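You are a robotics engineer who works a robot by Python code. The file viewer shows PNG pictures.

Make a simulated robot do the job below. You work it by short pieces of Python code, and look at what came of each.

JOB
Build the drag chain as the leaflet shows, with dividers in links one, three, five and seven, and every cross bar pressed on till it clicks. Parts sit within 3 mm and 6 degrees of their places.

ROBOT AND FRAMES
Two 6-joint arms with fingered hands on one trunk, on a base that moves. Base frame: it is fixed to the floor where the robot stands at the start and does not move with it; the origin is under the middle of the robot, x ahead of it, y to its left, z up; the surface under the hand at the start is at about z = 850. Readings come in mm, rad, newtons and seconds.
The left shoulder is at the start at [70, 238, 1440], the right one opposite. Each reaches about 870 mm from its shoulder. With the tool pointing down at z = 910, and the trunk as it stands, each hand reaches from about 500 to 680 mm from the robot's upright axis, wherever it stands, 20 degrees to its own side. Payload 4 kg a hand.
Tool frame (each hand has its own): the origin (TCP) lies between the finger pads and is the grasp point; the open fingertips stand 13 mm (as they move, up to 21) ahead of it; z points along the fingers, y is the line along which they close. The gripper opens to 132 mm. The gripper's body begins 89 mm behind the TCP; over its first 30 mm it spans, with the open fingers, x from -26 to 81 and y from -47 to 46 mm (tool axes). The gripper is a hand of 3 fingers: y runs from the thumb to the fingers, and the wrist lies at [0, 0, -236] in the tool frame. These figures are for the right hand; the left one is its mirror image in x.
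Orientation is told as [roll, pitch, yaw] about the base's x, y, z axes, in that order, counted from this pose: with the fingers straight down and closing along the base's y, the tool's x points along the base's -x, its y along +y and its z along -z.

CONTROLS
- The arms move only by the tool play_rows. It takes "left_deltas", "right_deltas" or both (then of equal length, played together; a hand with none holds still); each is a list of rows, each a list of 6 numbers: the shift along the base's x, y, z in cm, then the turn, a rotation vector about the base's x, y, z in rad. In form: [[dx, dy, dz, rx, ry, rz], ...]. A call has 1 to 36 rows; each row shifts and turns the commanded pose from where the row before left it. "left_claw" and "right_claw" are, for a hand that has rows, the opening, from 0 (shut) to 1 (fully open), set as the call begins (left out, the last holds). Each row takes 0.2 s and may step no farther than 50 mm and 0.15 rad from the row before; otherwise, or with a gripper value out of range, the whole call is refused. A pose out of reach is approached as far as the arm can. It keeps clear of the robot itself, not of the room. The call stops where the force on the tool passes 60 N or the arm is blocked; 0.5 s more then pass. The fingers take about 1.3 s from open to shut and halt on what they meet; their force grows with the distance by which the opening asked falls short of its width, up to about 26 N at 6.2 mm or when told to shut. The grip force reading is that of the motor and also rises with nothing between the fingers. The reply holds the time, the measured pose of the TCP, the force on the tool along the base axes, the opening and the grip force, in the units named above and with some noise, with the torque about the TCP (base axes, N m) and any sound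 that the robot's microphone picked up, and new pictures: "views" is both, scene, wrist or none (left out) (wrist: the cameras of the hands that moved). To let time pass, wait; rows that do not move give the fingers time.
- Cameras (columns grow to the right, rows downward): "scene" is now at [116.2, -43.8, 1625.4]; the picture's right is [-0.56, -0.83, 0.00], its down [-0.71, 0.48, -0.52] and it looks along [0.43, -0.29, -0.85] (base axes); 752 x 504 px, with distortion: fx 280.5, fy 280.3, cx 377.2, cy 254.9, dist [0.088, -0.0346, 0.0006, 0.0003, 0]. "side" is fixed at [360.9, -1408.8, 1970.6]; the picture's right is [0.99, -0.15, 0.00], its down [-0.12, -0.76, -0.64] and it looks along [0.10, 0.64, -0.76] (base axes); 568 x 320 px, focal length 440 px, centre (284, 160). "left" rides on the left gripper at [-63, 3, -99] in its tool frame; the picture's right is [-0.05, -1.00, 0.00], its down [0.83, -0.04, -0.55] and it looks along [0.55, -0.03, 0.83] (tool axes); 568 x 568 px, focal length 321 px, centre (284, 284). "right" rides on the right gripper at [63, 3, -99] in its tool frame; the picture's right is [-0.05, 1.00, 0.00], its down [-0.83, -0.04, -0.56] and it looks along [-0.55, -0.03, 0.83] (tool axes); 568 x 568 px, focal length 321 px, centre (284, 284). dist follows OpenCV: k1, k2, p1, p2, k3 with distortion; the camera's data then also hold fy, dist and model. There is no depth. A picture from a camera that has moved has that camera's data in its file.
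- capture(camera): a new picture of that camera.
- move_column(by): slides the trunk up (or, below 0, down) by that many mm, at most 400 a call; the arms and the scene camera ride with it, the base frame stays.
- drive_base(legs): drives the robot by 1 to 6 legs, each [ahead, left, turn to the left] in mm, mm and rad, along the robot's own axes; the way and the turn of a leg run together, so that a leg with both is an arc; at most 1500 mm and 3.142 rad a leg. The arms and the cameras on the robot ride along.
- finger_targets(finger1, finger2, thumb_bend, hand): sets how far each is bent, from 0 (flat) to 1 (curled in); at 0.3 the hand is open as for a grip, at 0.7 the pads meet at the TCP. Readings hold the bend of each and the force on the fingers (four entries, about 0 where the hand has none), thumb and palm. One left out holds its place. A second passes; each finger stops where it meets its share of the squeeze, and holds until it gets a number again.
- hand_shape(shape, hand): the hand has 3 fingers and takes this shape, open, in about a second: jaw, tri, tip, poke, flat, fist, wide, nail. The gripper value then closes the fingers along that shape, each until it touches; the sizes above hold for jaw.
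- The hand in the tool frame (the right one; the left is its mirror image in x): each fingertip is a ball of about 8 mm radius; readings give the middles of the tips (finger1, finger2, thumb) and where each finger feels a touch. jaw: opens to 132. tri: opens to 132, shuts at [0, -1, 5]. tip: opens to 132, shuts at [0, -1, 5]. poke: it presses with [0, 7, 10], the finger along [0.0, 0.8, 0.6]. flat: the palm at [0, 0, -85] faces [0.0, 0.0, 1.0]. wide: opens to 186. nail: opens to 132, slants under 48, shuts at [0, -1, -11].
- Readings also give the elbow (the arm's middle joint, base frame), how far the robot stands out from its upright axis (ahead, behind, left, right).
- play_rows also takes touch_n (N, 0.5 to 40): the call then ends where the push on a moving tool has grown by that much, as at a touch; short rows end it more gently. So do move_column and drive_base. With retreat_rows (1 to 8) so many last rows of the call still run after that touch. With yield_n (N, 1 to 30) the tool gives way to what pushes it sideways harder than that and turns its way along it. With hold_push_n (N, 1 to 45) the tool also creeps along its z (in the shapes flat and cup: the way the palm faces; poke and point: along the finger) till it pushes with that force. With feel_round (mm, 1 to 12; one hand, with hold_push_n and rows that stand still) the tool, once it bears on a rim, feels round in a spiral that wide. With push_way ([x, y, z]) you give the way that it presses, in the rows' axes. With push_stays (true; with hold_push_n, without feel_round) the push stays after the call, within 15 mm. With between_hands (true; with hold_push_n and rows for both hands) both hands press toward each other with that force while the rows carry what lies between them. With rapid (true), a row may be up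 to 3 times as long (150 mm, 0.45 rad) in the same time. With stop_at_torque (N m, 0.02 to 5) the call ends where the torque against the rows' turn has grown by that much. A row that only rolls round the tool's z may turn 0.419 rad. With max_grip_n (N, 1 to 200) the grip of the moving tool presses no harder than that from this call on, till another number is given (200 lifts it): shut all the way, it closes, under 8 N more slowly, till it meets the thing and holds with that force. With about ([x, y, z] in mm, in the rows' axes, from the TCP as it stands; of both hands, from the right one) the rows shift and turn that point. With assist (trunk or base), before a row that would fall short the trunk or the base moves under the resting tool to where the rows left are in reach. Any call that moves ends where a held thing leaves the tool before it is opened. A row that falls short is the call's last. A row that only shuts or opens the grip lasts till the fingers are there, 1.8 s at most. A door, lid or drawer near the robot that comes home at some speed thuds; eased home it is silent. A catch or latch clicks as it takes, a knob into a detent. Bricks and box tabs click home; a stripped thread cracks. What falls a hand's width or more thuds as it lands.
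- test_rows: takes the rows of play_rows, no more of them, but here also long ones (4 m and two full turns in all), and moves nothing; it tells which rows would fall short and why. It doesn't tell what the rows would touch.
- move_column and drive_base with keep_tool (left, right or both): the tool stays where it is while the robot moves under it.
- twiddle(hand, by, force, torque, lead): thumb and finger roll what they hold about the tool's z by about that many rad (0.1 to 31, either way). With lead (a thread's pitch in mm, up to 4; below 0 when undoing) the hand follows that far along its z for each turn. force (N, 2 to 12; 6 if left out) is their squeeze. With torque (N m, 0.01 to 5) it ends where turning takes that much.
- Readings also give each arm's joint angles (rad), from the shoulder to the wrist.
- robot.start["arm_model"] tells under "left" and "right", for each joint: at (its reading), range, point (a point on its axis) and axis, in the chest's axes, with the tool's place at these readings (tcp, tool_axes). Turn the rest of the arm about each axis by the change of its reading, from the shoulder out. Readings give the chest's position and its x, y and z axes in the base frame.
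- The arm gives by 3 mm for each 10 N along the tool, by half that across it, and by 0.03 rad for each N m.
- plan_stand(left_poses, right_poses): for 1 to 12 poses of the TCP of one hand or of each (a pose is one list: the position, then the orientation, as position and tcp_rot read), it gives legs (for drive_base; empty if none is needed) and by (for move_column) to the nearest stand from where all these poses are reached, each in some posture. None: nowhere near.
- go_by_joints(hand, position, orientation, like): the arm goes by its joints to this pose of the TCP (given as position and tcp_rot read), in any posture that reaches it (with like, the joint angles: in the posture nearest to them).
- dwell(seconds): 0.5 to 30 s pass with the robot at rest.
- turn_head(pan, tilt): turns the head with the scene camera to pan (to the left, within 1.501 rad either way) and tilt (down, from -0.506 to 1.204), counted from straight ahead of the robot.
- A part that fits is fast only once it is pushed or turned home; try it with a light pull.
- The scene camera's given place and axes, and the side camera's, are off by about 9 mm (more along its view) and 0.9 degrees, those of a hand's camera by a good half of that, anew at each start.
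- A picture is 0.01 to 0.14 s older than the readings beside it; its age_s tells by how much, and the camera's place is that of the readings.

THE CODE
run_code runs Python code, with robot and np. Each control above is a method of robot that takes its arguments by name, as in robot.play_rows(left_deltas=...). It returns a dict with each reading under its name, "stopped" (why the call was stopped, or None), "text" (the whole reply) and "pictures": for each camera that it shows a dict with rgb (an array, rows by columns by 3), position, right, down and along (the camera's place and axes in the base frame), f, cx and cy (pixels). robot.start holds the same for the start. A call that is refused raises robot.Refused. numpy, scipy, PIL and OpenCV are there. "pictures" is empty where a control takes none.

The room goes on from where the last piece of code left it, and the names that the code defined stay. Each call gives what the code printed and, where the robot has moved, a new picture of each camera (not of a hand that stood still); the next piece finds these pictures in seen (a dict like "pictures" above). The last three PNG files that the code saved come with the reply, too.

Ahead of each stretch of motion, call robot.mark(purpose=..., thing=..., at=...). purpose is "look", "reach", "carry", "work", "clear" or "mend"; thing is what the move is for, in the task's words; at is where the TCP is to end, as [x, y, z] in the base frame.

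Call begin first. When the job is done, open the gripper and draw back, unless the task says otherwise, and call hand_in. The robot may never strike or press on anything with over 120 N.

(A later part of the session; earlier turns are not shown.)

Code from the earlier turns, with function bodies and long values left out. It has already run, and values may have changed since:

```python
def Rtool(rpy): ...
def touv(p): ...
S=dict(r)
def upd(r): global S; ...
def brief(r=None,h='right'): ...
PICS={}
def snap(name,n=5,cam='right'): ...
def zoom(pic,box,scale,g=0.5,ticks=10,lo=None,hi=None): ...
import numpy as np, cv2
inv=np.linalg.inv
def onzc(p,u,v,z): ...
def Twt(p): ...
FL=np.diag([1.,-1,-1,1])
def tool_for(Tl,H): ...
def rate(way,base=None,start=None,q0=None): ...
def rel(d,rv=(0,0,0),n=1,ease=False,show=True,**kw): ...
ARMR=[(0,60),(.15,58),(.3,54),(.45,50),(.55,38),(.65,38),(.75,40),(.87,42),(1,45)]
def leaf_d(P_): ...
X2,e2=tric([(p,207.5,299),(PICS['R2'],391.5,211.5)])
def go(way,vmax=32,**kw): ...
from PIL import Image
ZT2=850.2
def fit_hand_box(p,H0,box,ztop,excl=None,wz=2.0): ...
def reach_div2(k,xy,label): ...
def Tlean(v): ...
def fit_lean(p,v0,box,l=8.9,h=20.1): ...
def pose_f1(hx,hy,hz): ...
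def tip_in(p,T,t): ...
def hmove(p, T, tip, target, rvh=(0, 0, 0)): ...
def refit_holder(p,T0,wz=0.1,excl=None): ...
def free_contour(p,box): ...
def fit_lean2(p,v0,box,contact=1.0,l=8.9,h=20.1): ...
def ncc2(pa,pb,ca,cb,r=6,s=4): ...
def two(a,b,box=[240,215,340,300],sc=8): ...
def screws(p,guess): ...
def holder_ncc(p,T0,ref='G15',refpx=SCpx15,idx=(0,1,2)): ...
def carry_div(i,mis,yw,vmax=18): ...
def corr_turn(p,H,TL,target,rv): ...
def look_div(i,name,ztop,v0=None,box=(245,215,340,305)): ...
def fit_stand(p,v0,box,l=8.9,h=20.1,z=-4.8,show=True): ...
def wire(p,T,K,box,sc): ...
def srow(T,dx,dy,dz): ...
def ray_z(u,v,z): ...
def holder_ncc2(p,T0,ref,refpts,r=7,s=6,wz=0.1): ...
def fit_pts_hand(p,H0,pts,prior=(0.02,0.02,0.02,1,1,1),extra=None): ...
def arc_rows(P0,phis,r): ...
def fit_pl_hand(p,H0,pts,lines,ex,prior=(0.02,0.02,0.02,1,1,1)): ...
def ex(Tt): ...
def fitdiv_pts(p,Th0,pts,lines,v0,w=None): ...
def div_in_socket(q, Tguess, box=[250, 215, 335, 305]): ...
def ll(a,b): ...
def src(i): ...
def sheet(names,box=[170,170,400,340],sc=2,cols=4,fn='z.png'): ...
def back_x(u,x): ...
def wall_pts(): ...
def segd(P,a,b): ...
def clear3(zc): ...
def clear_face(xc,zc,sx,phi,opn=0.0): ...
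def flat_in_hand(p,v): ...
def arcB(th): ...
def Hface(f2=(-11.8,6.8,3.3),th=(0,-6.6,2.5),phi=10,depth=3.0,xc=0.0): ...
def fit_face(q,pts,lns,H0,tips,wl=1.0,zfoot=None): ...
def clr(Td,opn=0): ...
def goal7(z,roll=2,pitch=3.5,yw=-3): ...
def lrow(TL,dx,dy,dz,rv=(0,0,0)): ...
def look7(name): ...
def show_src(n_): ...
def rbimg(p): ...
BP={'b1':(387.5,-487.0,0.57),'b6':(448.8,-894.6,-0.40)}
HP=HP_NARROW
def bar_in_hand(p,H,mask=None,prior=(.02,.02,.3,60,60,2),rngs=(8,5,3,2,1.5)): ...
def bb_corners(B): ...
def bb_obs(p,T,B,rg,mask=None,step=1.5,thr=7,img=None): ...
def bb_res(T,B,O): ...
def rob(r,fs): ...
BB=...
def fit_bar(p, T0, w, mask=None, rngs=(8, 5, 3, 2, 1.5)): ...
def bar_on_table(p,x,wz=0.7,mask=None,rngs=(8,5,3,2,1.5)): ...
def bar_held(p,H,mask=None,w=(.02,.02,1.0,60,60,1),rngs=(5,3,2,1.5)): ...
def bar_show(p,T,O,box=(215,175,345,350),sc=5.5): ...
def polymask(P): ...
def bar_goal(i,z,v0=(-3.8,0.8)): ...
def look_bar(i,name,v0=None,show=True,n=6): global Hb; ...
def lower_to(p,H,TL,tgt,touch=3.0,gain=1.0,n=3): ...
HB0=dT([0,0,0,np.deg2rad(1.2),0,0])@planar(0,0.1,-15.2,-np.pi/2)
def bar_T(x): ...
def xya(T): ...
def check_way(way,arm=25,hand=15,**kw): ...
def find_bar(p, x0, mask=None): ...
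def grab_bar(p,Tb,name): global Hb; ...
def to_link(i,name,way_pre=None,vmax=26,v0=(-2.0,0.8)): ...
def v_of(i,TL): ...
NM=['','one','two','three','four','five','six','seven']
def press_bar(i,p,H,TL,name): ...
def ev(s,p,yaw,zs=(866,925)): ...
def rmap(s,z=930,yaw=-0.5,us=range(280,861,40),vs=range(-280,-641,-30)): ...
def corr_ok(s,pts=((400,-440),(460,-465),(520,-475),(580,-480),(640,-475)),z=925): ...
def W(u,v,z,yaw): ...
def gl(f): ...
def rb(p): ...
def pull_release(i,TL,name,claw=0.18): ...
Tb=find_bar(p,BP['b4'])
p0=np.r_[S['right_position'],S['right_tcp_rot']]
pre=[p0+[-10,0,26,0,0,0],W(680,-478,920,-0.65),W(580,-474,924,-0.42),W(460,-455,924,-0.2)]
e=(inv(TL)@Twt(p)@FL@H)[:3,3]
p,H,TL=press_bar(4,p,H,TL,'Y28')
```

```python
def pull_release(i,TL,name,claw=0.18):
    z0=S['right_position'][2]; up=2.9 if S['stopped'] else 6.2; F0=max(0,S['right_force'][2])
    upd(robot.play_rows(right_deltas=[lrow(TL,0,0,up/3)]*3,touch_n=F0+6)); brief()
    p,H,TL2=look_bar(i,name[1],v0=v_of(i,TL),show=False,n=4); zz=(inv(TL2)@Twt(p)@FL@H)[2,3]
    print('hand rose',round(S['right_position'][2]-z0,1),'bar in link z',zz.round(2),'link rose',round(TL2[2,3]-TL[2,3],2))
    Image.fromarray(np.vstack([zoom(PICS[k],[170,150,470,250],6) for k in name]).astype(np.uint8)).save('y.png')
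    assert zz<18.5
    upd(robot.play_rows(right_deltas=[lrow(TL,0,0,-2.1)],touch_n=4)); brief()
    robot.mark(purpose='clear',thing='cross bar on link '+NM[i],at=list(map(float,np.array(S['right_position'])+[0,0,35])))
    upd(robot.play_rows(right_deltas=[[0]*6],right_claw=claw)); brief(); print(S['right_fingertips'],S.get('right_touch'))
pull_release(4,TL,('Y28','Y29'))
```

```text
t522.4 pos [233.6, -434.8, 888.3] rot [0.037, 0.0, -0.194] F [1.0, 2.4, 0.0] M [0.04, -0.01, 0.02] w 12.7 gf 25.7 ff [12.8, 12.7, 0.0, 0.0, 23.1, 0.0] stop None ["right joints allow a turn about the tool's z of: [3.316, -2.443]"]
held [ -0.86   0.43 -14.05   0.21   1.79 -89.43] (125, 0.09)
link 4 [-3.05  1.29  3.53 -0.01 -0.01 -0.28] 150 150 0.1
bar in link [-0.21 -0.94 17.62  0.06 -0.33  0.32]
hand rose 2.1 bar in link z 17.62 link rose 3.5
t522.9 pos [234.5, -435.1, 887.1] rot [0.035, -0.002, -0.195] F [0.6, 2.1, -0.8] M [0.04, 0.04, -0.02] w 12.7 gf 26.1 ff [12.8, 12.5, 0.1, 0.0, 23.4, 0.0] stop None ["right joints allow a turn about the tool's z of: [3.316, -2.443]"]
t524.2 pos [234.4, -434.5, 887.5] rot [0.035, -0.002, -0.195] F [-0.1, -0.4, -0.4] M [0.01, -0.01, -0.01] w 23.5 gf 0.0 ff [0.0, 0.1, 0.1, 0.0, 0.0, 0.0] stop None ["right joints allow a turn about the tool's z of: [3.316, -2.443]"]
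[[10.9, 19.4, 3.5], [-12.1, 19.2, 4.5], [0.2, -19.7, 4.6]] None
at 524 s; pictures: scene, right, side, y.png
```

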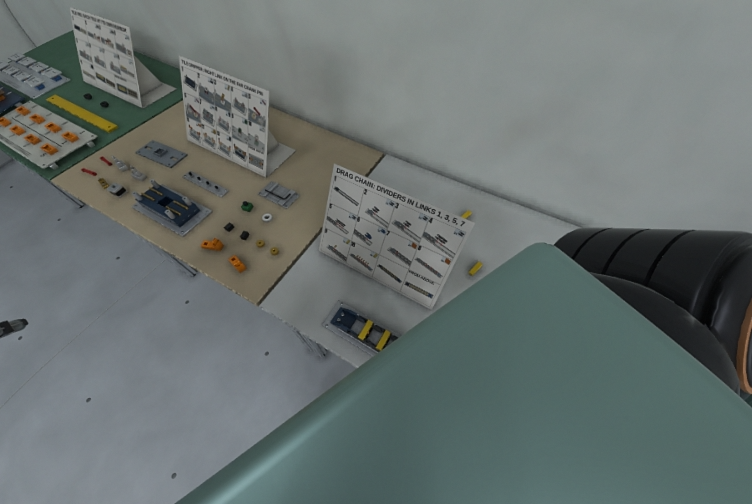

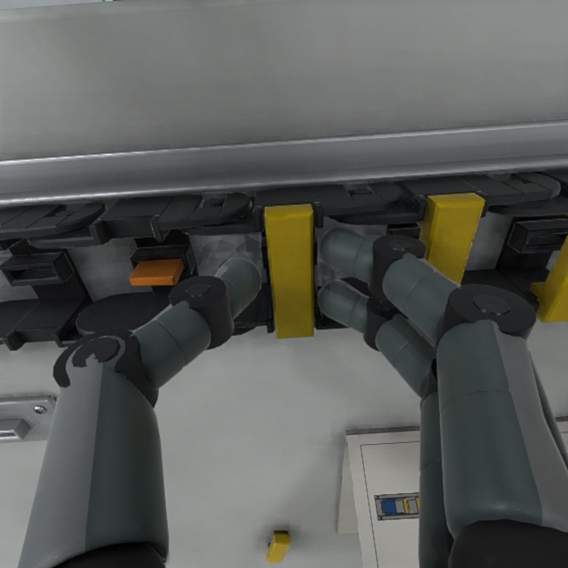

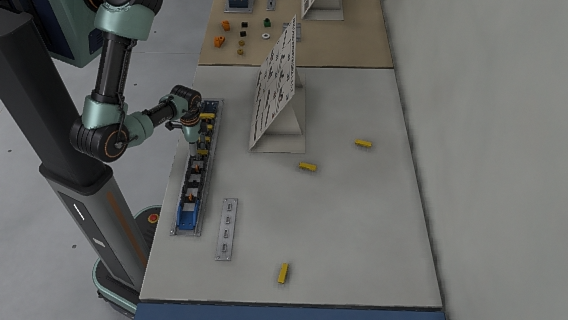

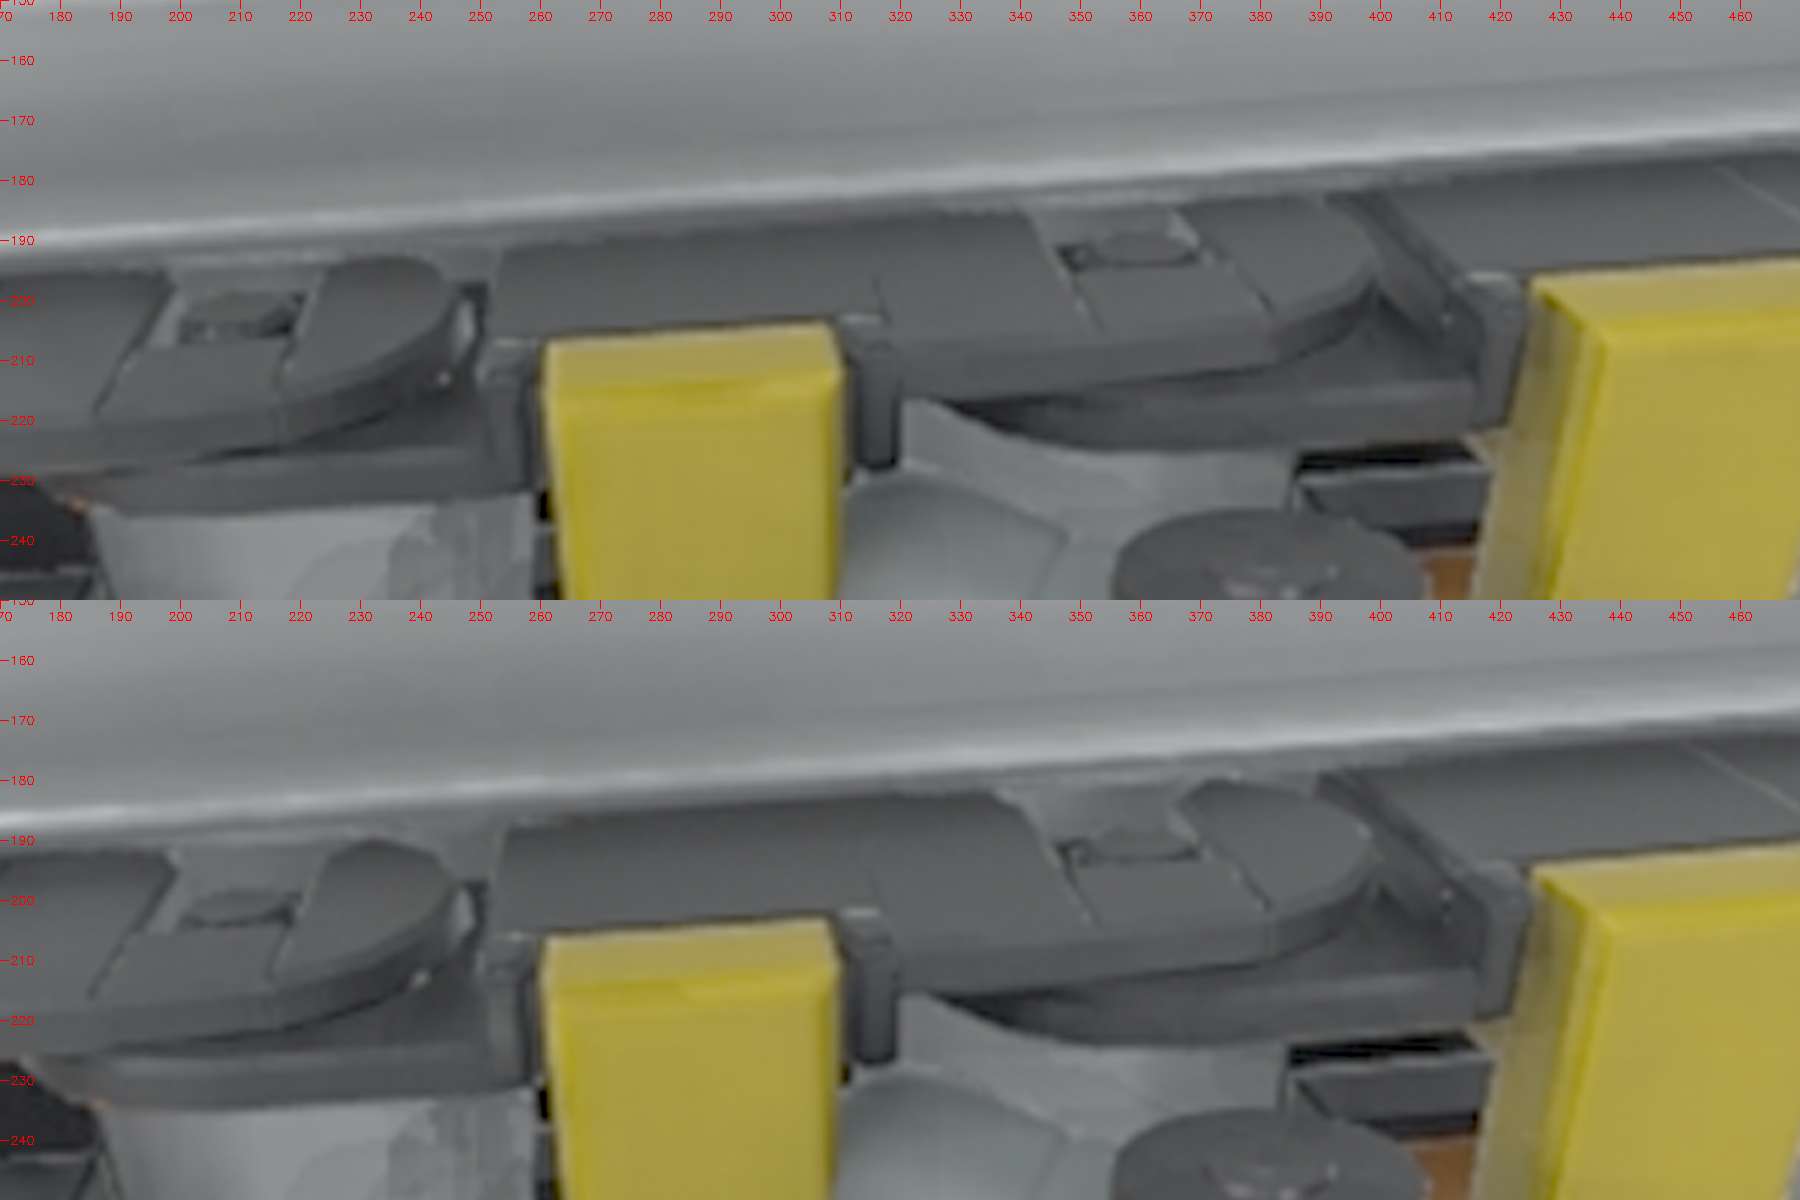

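```python
for nm in ['Y17','Y18a','Y19','Y26']:
    try:
        print(nm,end=' '); T2=find_bar(PICS[nm],(578,-531,1.13))
    except Exception as ex: print('fail',ex)
pp=PICS['Y17']
Image.fromarray(zoom(pp,[500,50,568,160],8).astype(np.uint8)).save('z.png')
for x0 in [(578,-532,1.13),(582,-532,1.13)]:
    g2=tool_for(bar_T(x0),HB0); print(g2.round(2),touv(g2[:3]),(leaf_d(HP[:,:3]@Rtool(g2[3:]).T+g2[:3])-HP[:,3]).round())
print(ARMR)
```

```text
Y17 patch [ 570.6 -526.9] 1.24 2717
bar [ 578.29 -532.75  850.31    0.      0.     65.29] (117, 0.09) in hand [-32.02  87.02 -40.4    0.9    0.29 -24.04]
Y18a patch [ 565.6 -520.1] 1.73 1556
fail too many indices for array: array is 1-dimensional, but 2 were indexed
Y19 patch [ 584.7 -532.3] 1.18 473
bar [ 592.21 -535.53  850.35   -0.      0.     65.05] (56, 0.14) in hand [-365.3   103.49  -49.59   -0.55    1.78 -106.12]
Y26 patch [ 576.5 -530.7] 1.18 502
bar [ 583.95 -532.61  850.19   -0.      0.     65.63] (55, 0.15) in hand [-361.96   30.18  -50.43   -0.35    1.9  -103.13]
[ 578.04 -531.91  865.4     0.02    0.     -0.44] [ 660.89 -424.61] [ 74. 134.  50. 151.  90.  70.  45.  68.  42.  55.  25.]
[ 582.04 -531.91  865.4     0.02    0.     -0.44] [ 664.83 -423.92] [ 74. 133.  51. 150.  89.  69.  48.  69.  44.  57.  27.]
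[(0, 60), (0.15, 58), (0.3, 54), (0.45, 50), (0.55, 38), (0.65, 38), (0.75, 40), (0.87, 42), (1, 45)]
at 524 s; pictures: z.png
```

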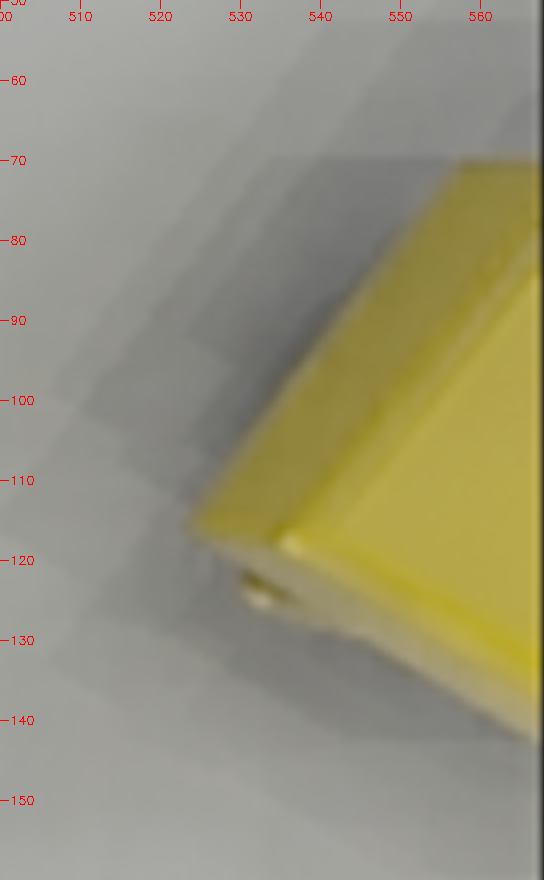

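```python
BP['b2']=(578.3,-532.7,1.14)
c0=onzc(pp,536,118,ZT2+11.5); c1=onzc(pp,568,134,ZT2+11.5); c2=onzc(pp,568,79,ZT2+11.5); print('b5 corner',c0.round(1),(c1-c0).round(1),(c2-c0).round(1))
gb=tool_for(bar_T(BP['b2']),HB0); print(gb.round(2),touv(gb[:3]))
way2=[W(350,-410,928,-0.19),W(460,-456,928,-0.2),W(580,-474,924,-0.35),W(650,-452,912,-0.43),gb+[0,0,28,0,0,0]]
p0=np.r_[S['right_position'],S['right_tcp_rot']]
print(rate([p0+[0,0,32,0,0,0]]+way2+[gb]))
rel([0,0,32],n=2)
assert not S['stopped']
check_way(way2,hand=20)
robot.mark(purpose='reach',thing='cross bar for link five',at=list(map(float,gb[:3])))
go(way2,claw=0.26,vmax=30,check=True)
p=snap('Y30',6); Tb=find_bar(p,BP['b2'])
```

```text
b5 corner [ 759.5 -455.5  861.7] [14.2 -6.4  0. ] [ 6.6 11.7  0. ]
[ 578.34 -532.61  865.4     0.02    0.     -0.43] [ 661.3  -425.24]
{'n': 13, 'err': 0.3, 'q1': -1.01, 'q2': (0.0, 1.29), 'q4': (1.23, 2.2), 'q6': -1.35, 'q7': (-0.49, 0.13), 'arm': 37, 'hand': 24}
t525.0 pos [232.2, -435.1, 920.5] rot [0.037, -0.004, -0.196] F [0.7, -0.5, -0.7] M [0.0, -0.01, -0.02] w 23.0 gf 0.2 ff [0.1, 0.0, 0.1, 0.0, 0.0, 0.0] stop None ["right joints allow a turn about the tool's z of: [3.316, -2.443]"]
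{'n': 12, 'err': 0.3, 'q1': -1.01, 'q2': (0.0, 1.27), 'q4': (1.33, 2.2), 'q6': -1.36, 'q7': (-0.43, 0.11), 'arm': 38, 'hand': 25}
t529.2 pos [579.1, -532.7, 891.6] rot [0.012, -0.001, -0.425] F [0.2, -0.3, 0.1] M [0.02, -0.03, 0.0] w 33.5 gf 0.0 ff [0.0, 0.1, 0.0, 0.0, 0.1, 0.1] stop None ["right joints allow a turn about the tool's z of: [3.316, -2.443]"]
patch [ 578.5 -530.1] 1.14 4267
bar [ 581.72 -531.46  850.11   -0.      0.     65.16] (195, 0.09) in hand [ -1.58  -1.76 -42.19   0.     0.77 -90.42]
at 529 s; pictures: scene, right, side
```

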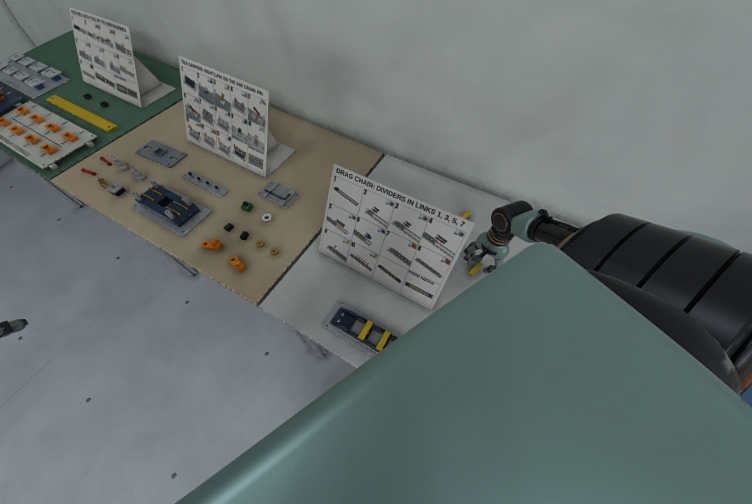

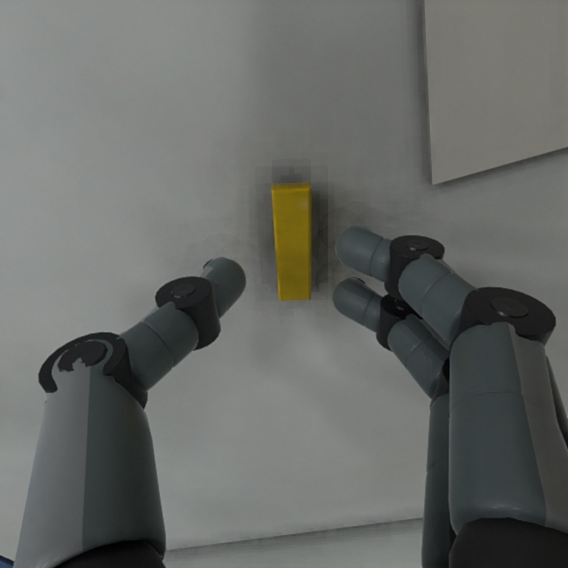

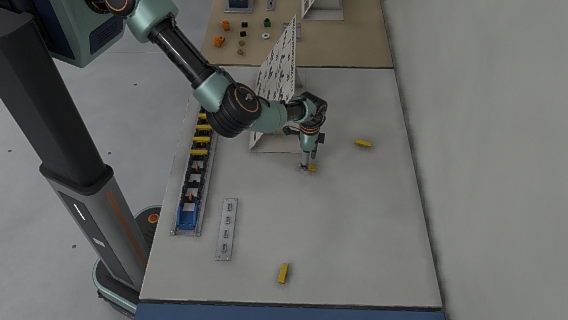

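```python
p=grab_bar(p,Tb,'Y31')
```

```text
t530.3 pos [581.3, -530.3, 866.0] rot [0.017, 0.006, -0.435] F [0.1, 0.1, -0.6] M [-0.02, 0.0, -0.01] w 33.5 gf 0.0 ff [0.1, 0.0, 0.1, 0.0, 0.1, 0.0] stop None ["right joints allow a turn about the tool's z of: [3.491, -2.443]"]
bar [ 581.91 -532.26  849.82   -0.     -0.     65.38] (219, 0.17) in hand [ -0.71   1.69 -16.48  -0.39   0.94 -89.7 ]
t531.0 pos [582.0, -531.5, 865.2] rot [0.017, 0.006, -0.433] F [0.4, 0.1, 0.2] M [-0.01, -0.02, -0.01] w 20.2 gf 0.0 ff [0.1, 0.1, 0.1, 0.1, 0.3, 0.0] stop None ["right joints allow a turn about the tool's z of: [3.491, -2.443]"]
t531.9 pos [582.1, -531.6, 864.8] rot [0.017, 0.006, -0.433] F [-0.1, 0.1, 0.1] M [0.02, 0.0, -0.01] w 12.0 gf 26.3 ff [12.5, 11.4, 0.1, 0.0, 24.0, 0.0] stop None ["right joints allow a turn about the tool's z of: [3.491, -2.443]"]
held [ -0.16   0.86 -14.65  -0.54   1.64 -88.65] (130, 0.13)
tips [[13.6, 12.0, 11.0], [13.1, -11.8, 9.9], [-14.2, 0.2, 11.0]]
at 532 s; pictures: scene, right, side
```

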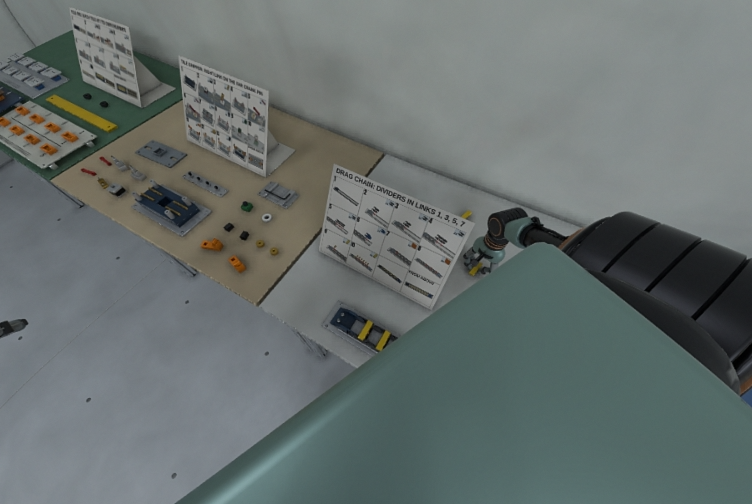

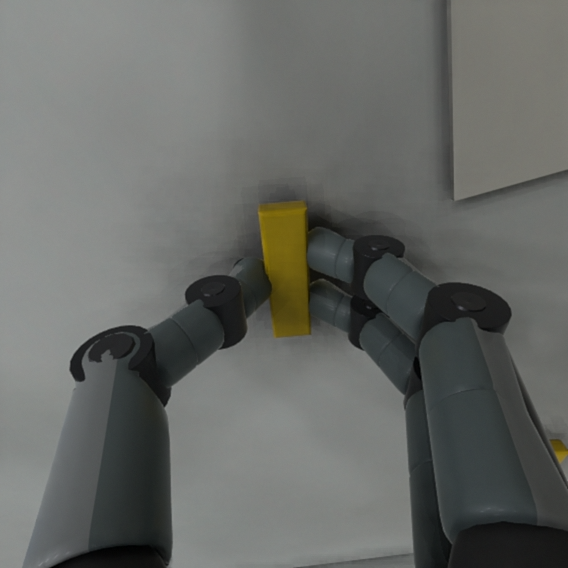

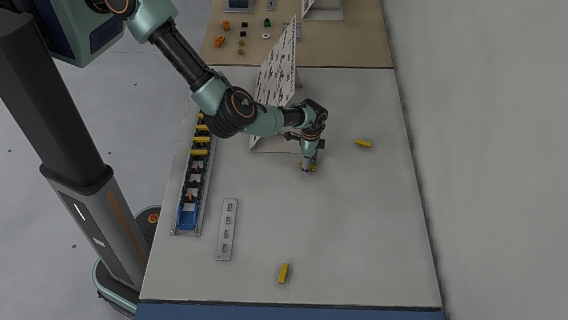

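```python
p0=np.r_[S['right_position'],S['right_tcp_rot']]
pre=[p0+[-1,-6,26,0,0,0],W(645,-458,916,-0.42),W(575,-474,924,-0.35),W(460,-462,924,-0.24)]
p,H,TL=to_link(5,'Y32',way_pre=pre,vmax=28,v0=(-3.4,0.8)); Hb=H.copy()
```

```text
{'n': 12, 'err': 0.2, 'q1': -0.99, 'q2': (0.16, 1.26), 'q4': (1.2, 2.2), 'q6': -1.19, 'q7': (-0.52, 0.13), 'arm': 39, 'hand': 26}
t536.3 pos [224.9, -488.9, 900.8] rot [0.03, 0.006, -0.21] F [-0.7, 0.8, -0.1] M [0.01, 0.01, -0.02] w 12.0 gf 26.2 ff [12.3, 12.0, 0.1, 0.1, 24.4, 0.0] stop None ["right joints allow a turn about the tool's z of: [3.316, -2.618]"]
held [ -0.13   1.02 -14.39  -0.74   1.76 -88.77] (124, 0.13)
link 5 [-2.51  0.49 -0.7   0.    0.   -0.07] 124 125 0.12
bar in link [ 0.38 -0.88 31.48 -0.44  0.1  -0.26]
at 536 s; pictures: scene, right, side, z.png
```

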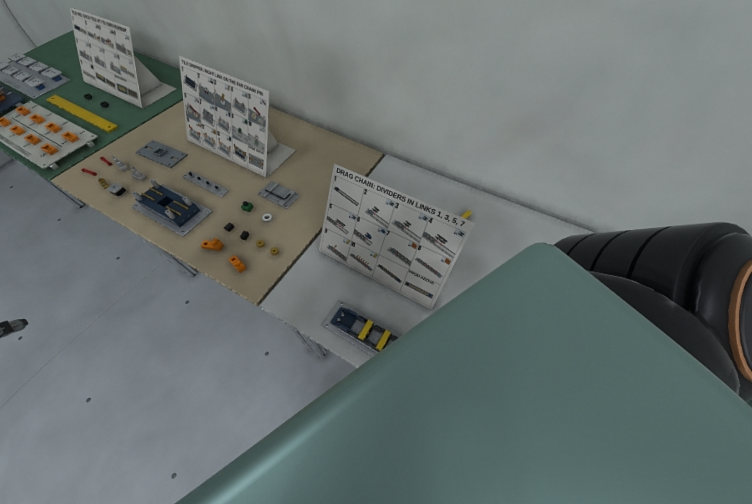

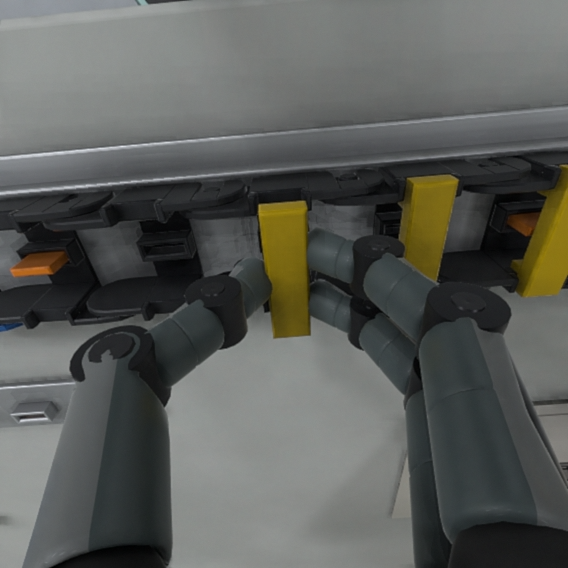

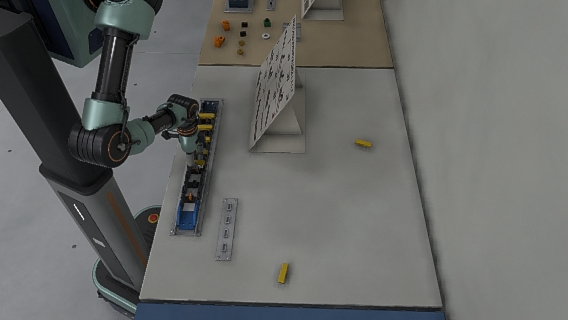

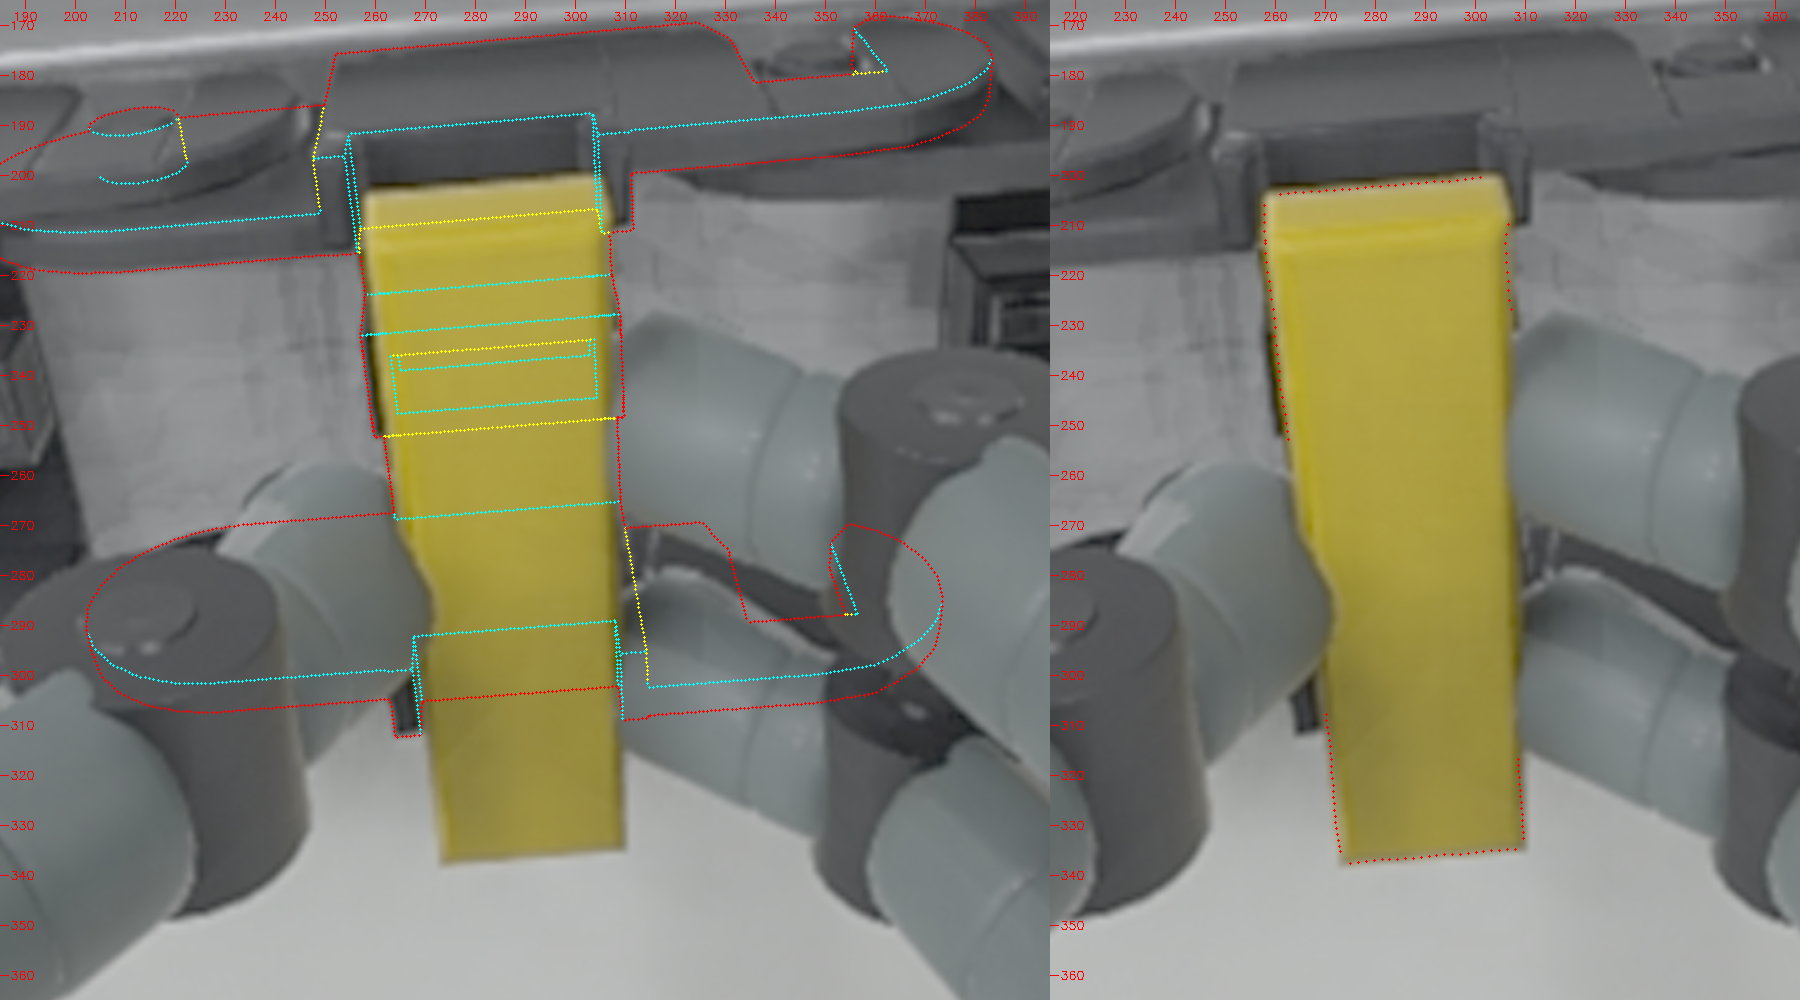

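```python
lower_to(p,H,TL,[-0.15,-0.5,24.8])
p,H,TL=look_bar(5,'Y33',v0=v_of(5,TL))
e=(inv(TL)@Twt(p)@FL@H)[:3,3]
assert abs(e[0]+0.15)<0.9 and abs(e[1]+0.55)<0.9 and not S['stopped'], e
p,H,TL=press_bar(5,p,H,TL,'Y34')
```

```text
move [-0.48 -0.45 -6.68] [0. 0. 0.]
t537.4 pos [226.7, -490.4, 895.6] rot [0.03, 0.006, -0.212] F [-0.2, -0.1, -0.1] M [-0.02, 0.02, -0.01] w 12.0 gf 26.4 ff [12.3, 11.9, 0.0, 0.0, 24.3, 0.1] stop None ["right joints allow a turn about the tool's z of: [3.316, -2.618]"]
held [ -0.08   1.02 -14.29  -0.73   1.91 -88.94] (130, 0.19)
link 5 [-4.24  1.46  0.55  0.01  0.01 -0.17] 121 122 0.2
bar in link [-0.98 -1.05 24.54 -0.34  0.34 -0.34]
t539.3 pos [224.4, -488.3, 886.7] rot [0.03, 0.006, -0.212] F [0.6, -1.7, 6.1] M [0.03, 0.01, 0.0] w 12.3 gf 26.3 ff [12.5, 12.9, 0.0, 0.1, 26.3, 0.0] stop None ["right joints allow a turn about the tool's z of: [3.316, -2.618]", 'heard: snap']
HEARD snap [[11.1, 6.7, 4.9], [-11.9, 7.4, 4.7], [0.0, -8.7, 3.6]]
held [ -0.21   1.19 -14.18  -0.79   1.85 -88.95] (127, 0.11)
link 5 [-3.82  2.36 -0.09  0.    0.   -0.34] 151 152 0.1
bar in link [-0.25 -1.17 17.16 -0.48  0.11 -0.06]
at 539 s; pictures: scene, right, side, z.png
```

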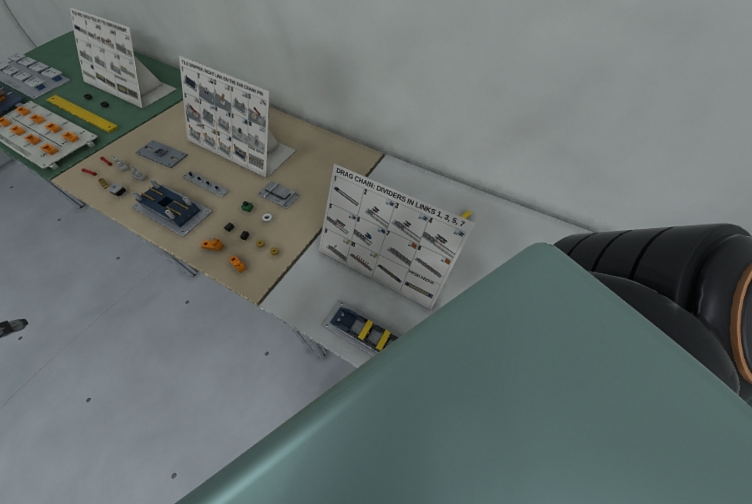

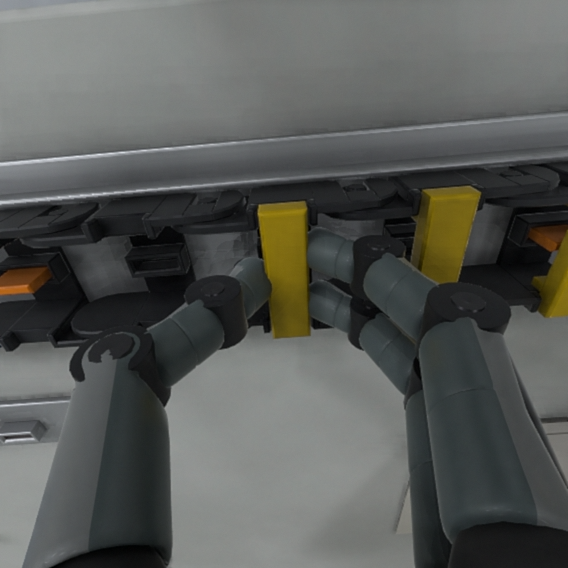

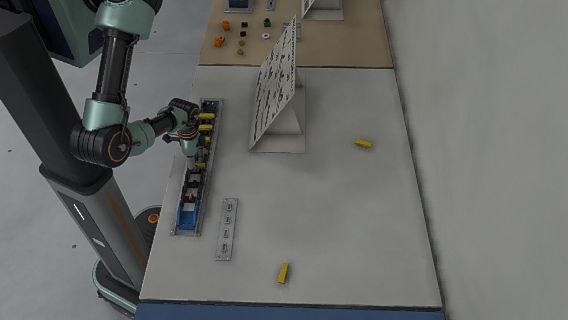

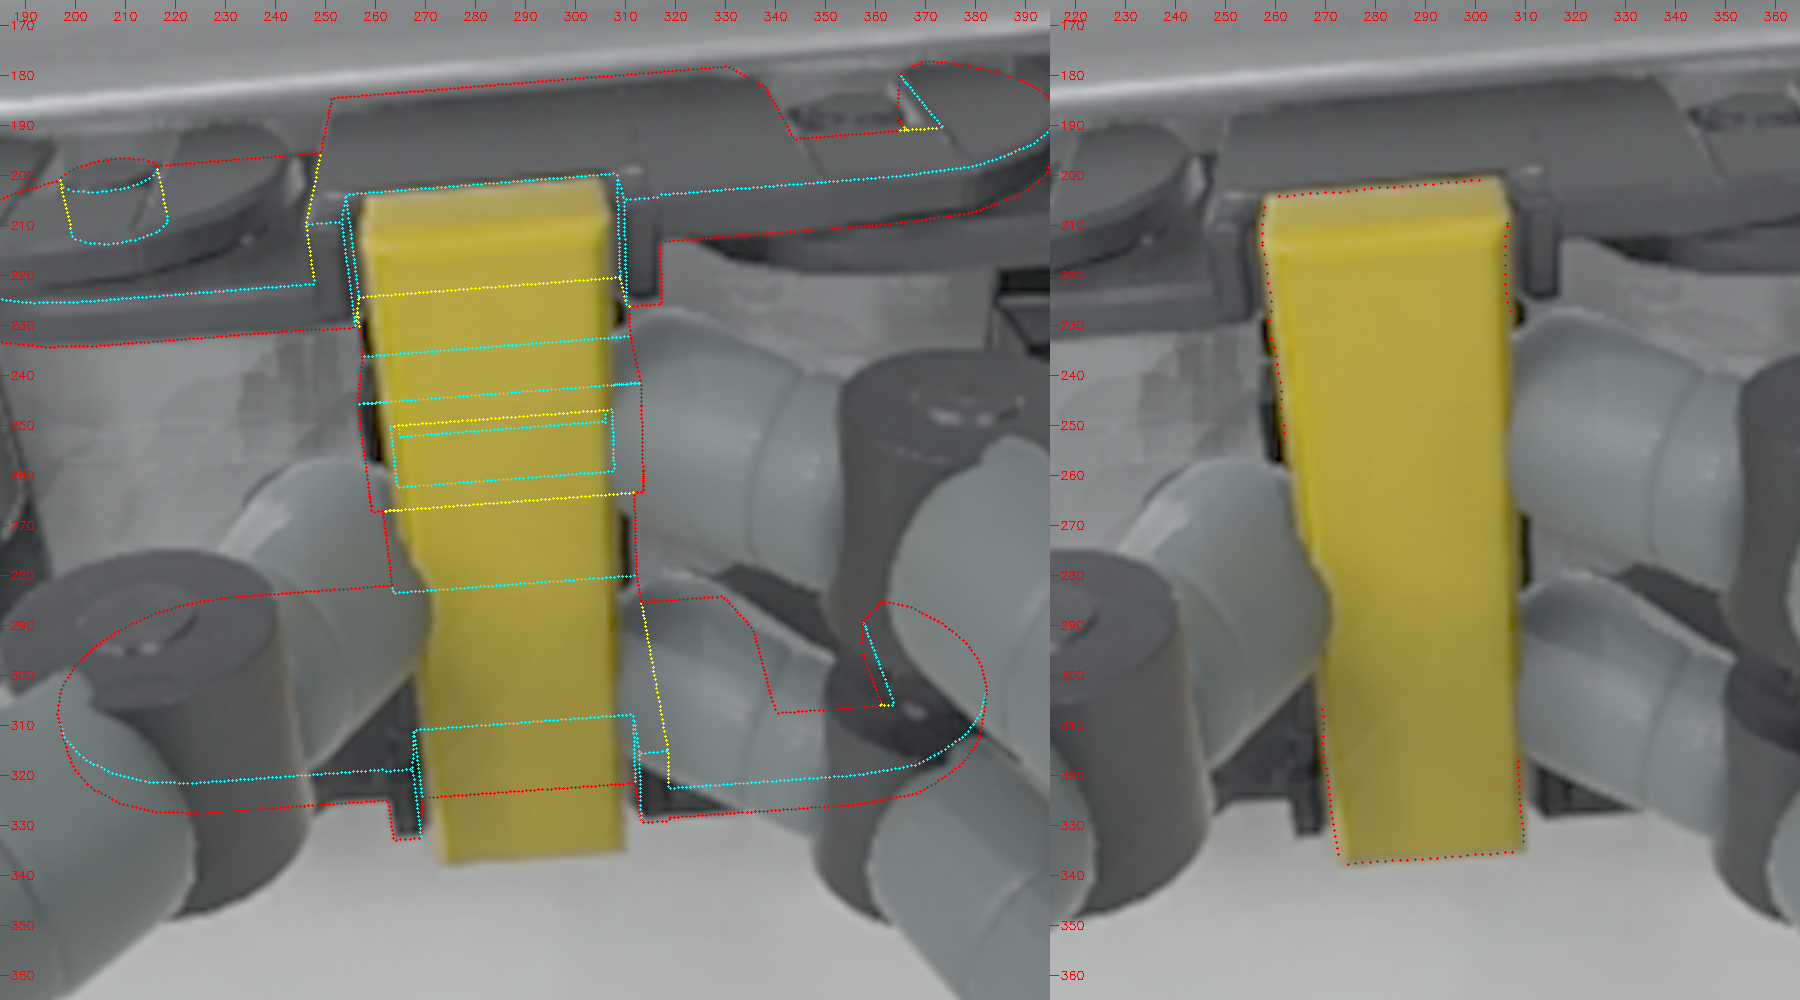

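```python
pull_release(5,TL,('Y34','Y35'))
print('bar box',np.round(BB,1) if np.size(BB)<20 else type(BB))
an=np.arctan2(11.7,6.6); e1=np.array([np.cos(an),np.sin(an)]); e2=np.array([np.sin(an),-np.cos(an)])
print(an,c0[:2]+e1*7+e2*25)
```

```text
t540.8 pos [225.6, -489.3, 890.4] rot [0.027, 0.006, -0.213] F [0.3, 0.1, -1.2] M [0.0, 0.01, 0.04] w 11.6 gf 26.2 ff [12.3, 12.4, 0.0, 0.0, 24.3, 0.1] stop None ["right joints allow a turn about the tool's z of: [3.316, -2.618]"]
held [ -0.04   1.21 -14.34  -0.62   1.82 -88.94] (125, 0.09)
link 5 [-3.66  1.42  4.   -0.    0.01 -0.51] 151 153 0.13
bar in link [-0.24 -1.   17.43 -0.32  0.19 -0.05]
hand rose 3.7 bar in link z 17.43 link rose 4.09
t541.4 pos [224.1, -489.2, 888.2] rot [0.028, 0.005, -0.21] F [1.1, 0.6, 0.1] M [-0.05, -0.03, 0.01] w 11.6 gf 26.5 ff [12.0, 12.3, 0.0, 0.1, 24.5, 0.0] stop None ["right joints allow a turn about the tool's z of: [3.316, -2.618]"]
t542.6 pos [223.7, -489.1, 888.4] rot [0.027, 0.006, -0.213] F [0.2, -0.4, 0.6] M [0.03, 0.03, 0.01] w 23.3 gf 0.0 ff [0.0, 0.1, 0.1, 0.0, 0.1, 0.0] stop None ["right joints allow a turn about the tool's z of: [3.316, -2.618]"]
[[11.7, 20.1, 5.9], [-12.1, 19.7, 4.7], [-0.1, -20.8, 4.3]] None
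Traceback (most recent call last):
  File "code372", line 3, in <module>
    print('bar box',np.round(BB,1) if np.size(BB)<20 else type(BB))
                    ~~~~~~~~^^^^^^
TypeError: unsupported operand type(s) for *: 'dict' and 'float'
at 543 s; pictures: scene, right, side, y.png
```

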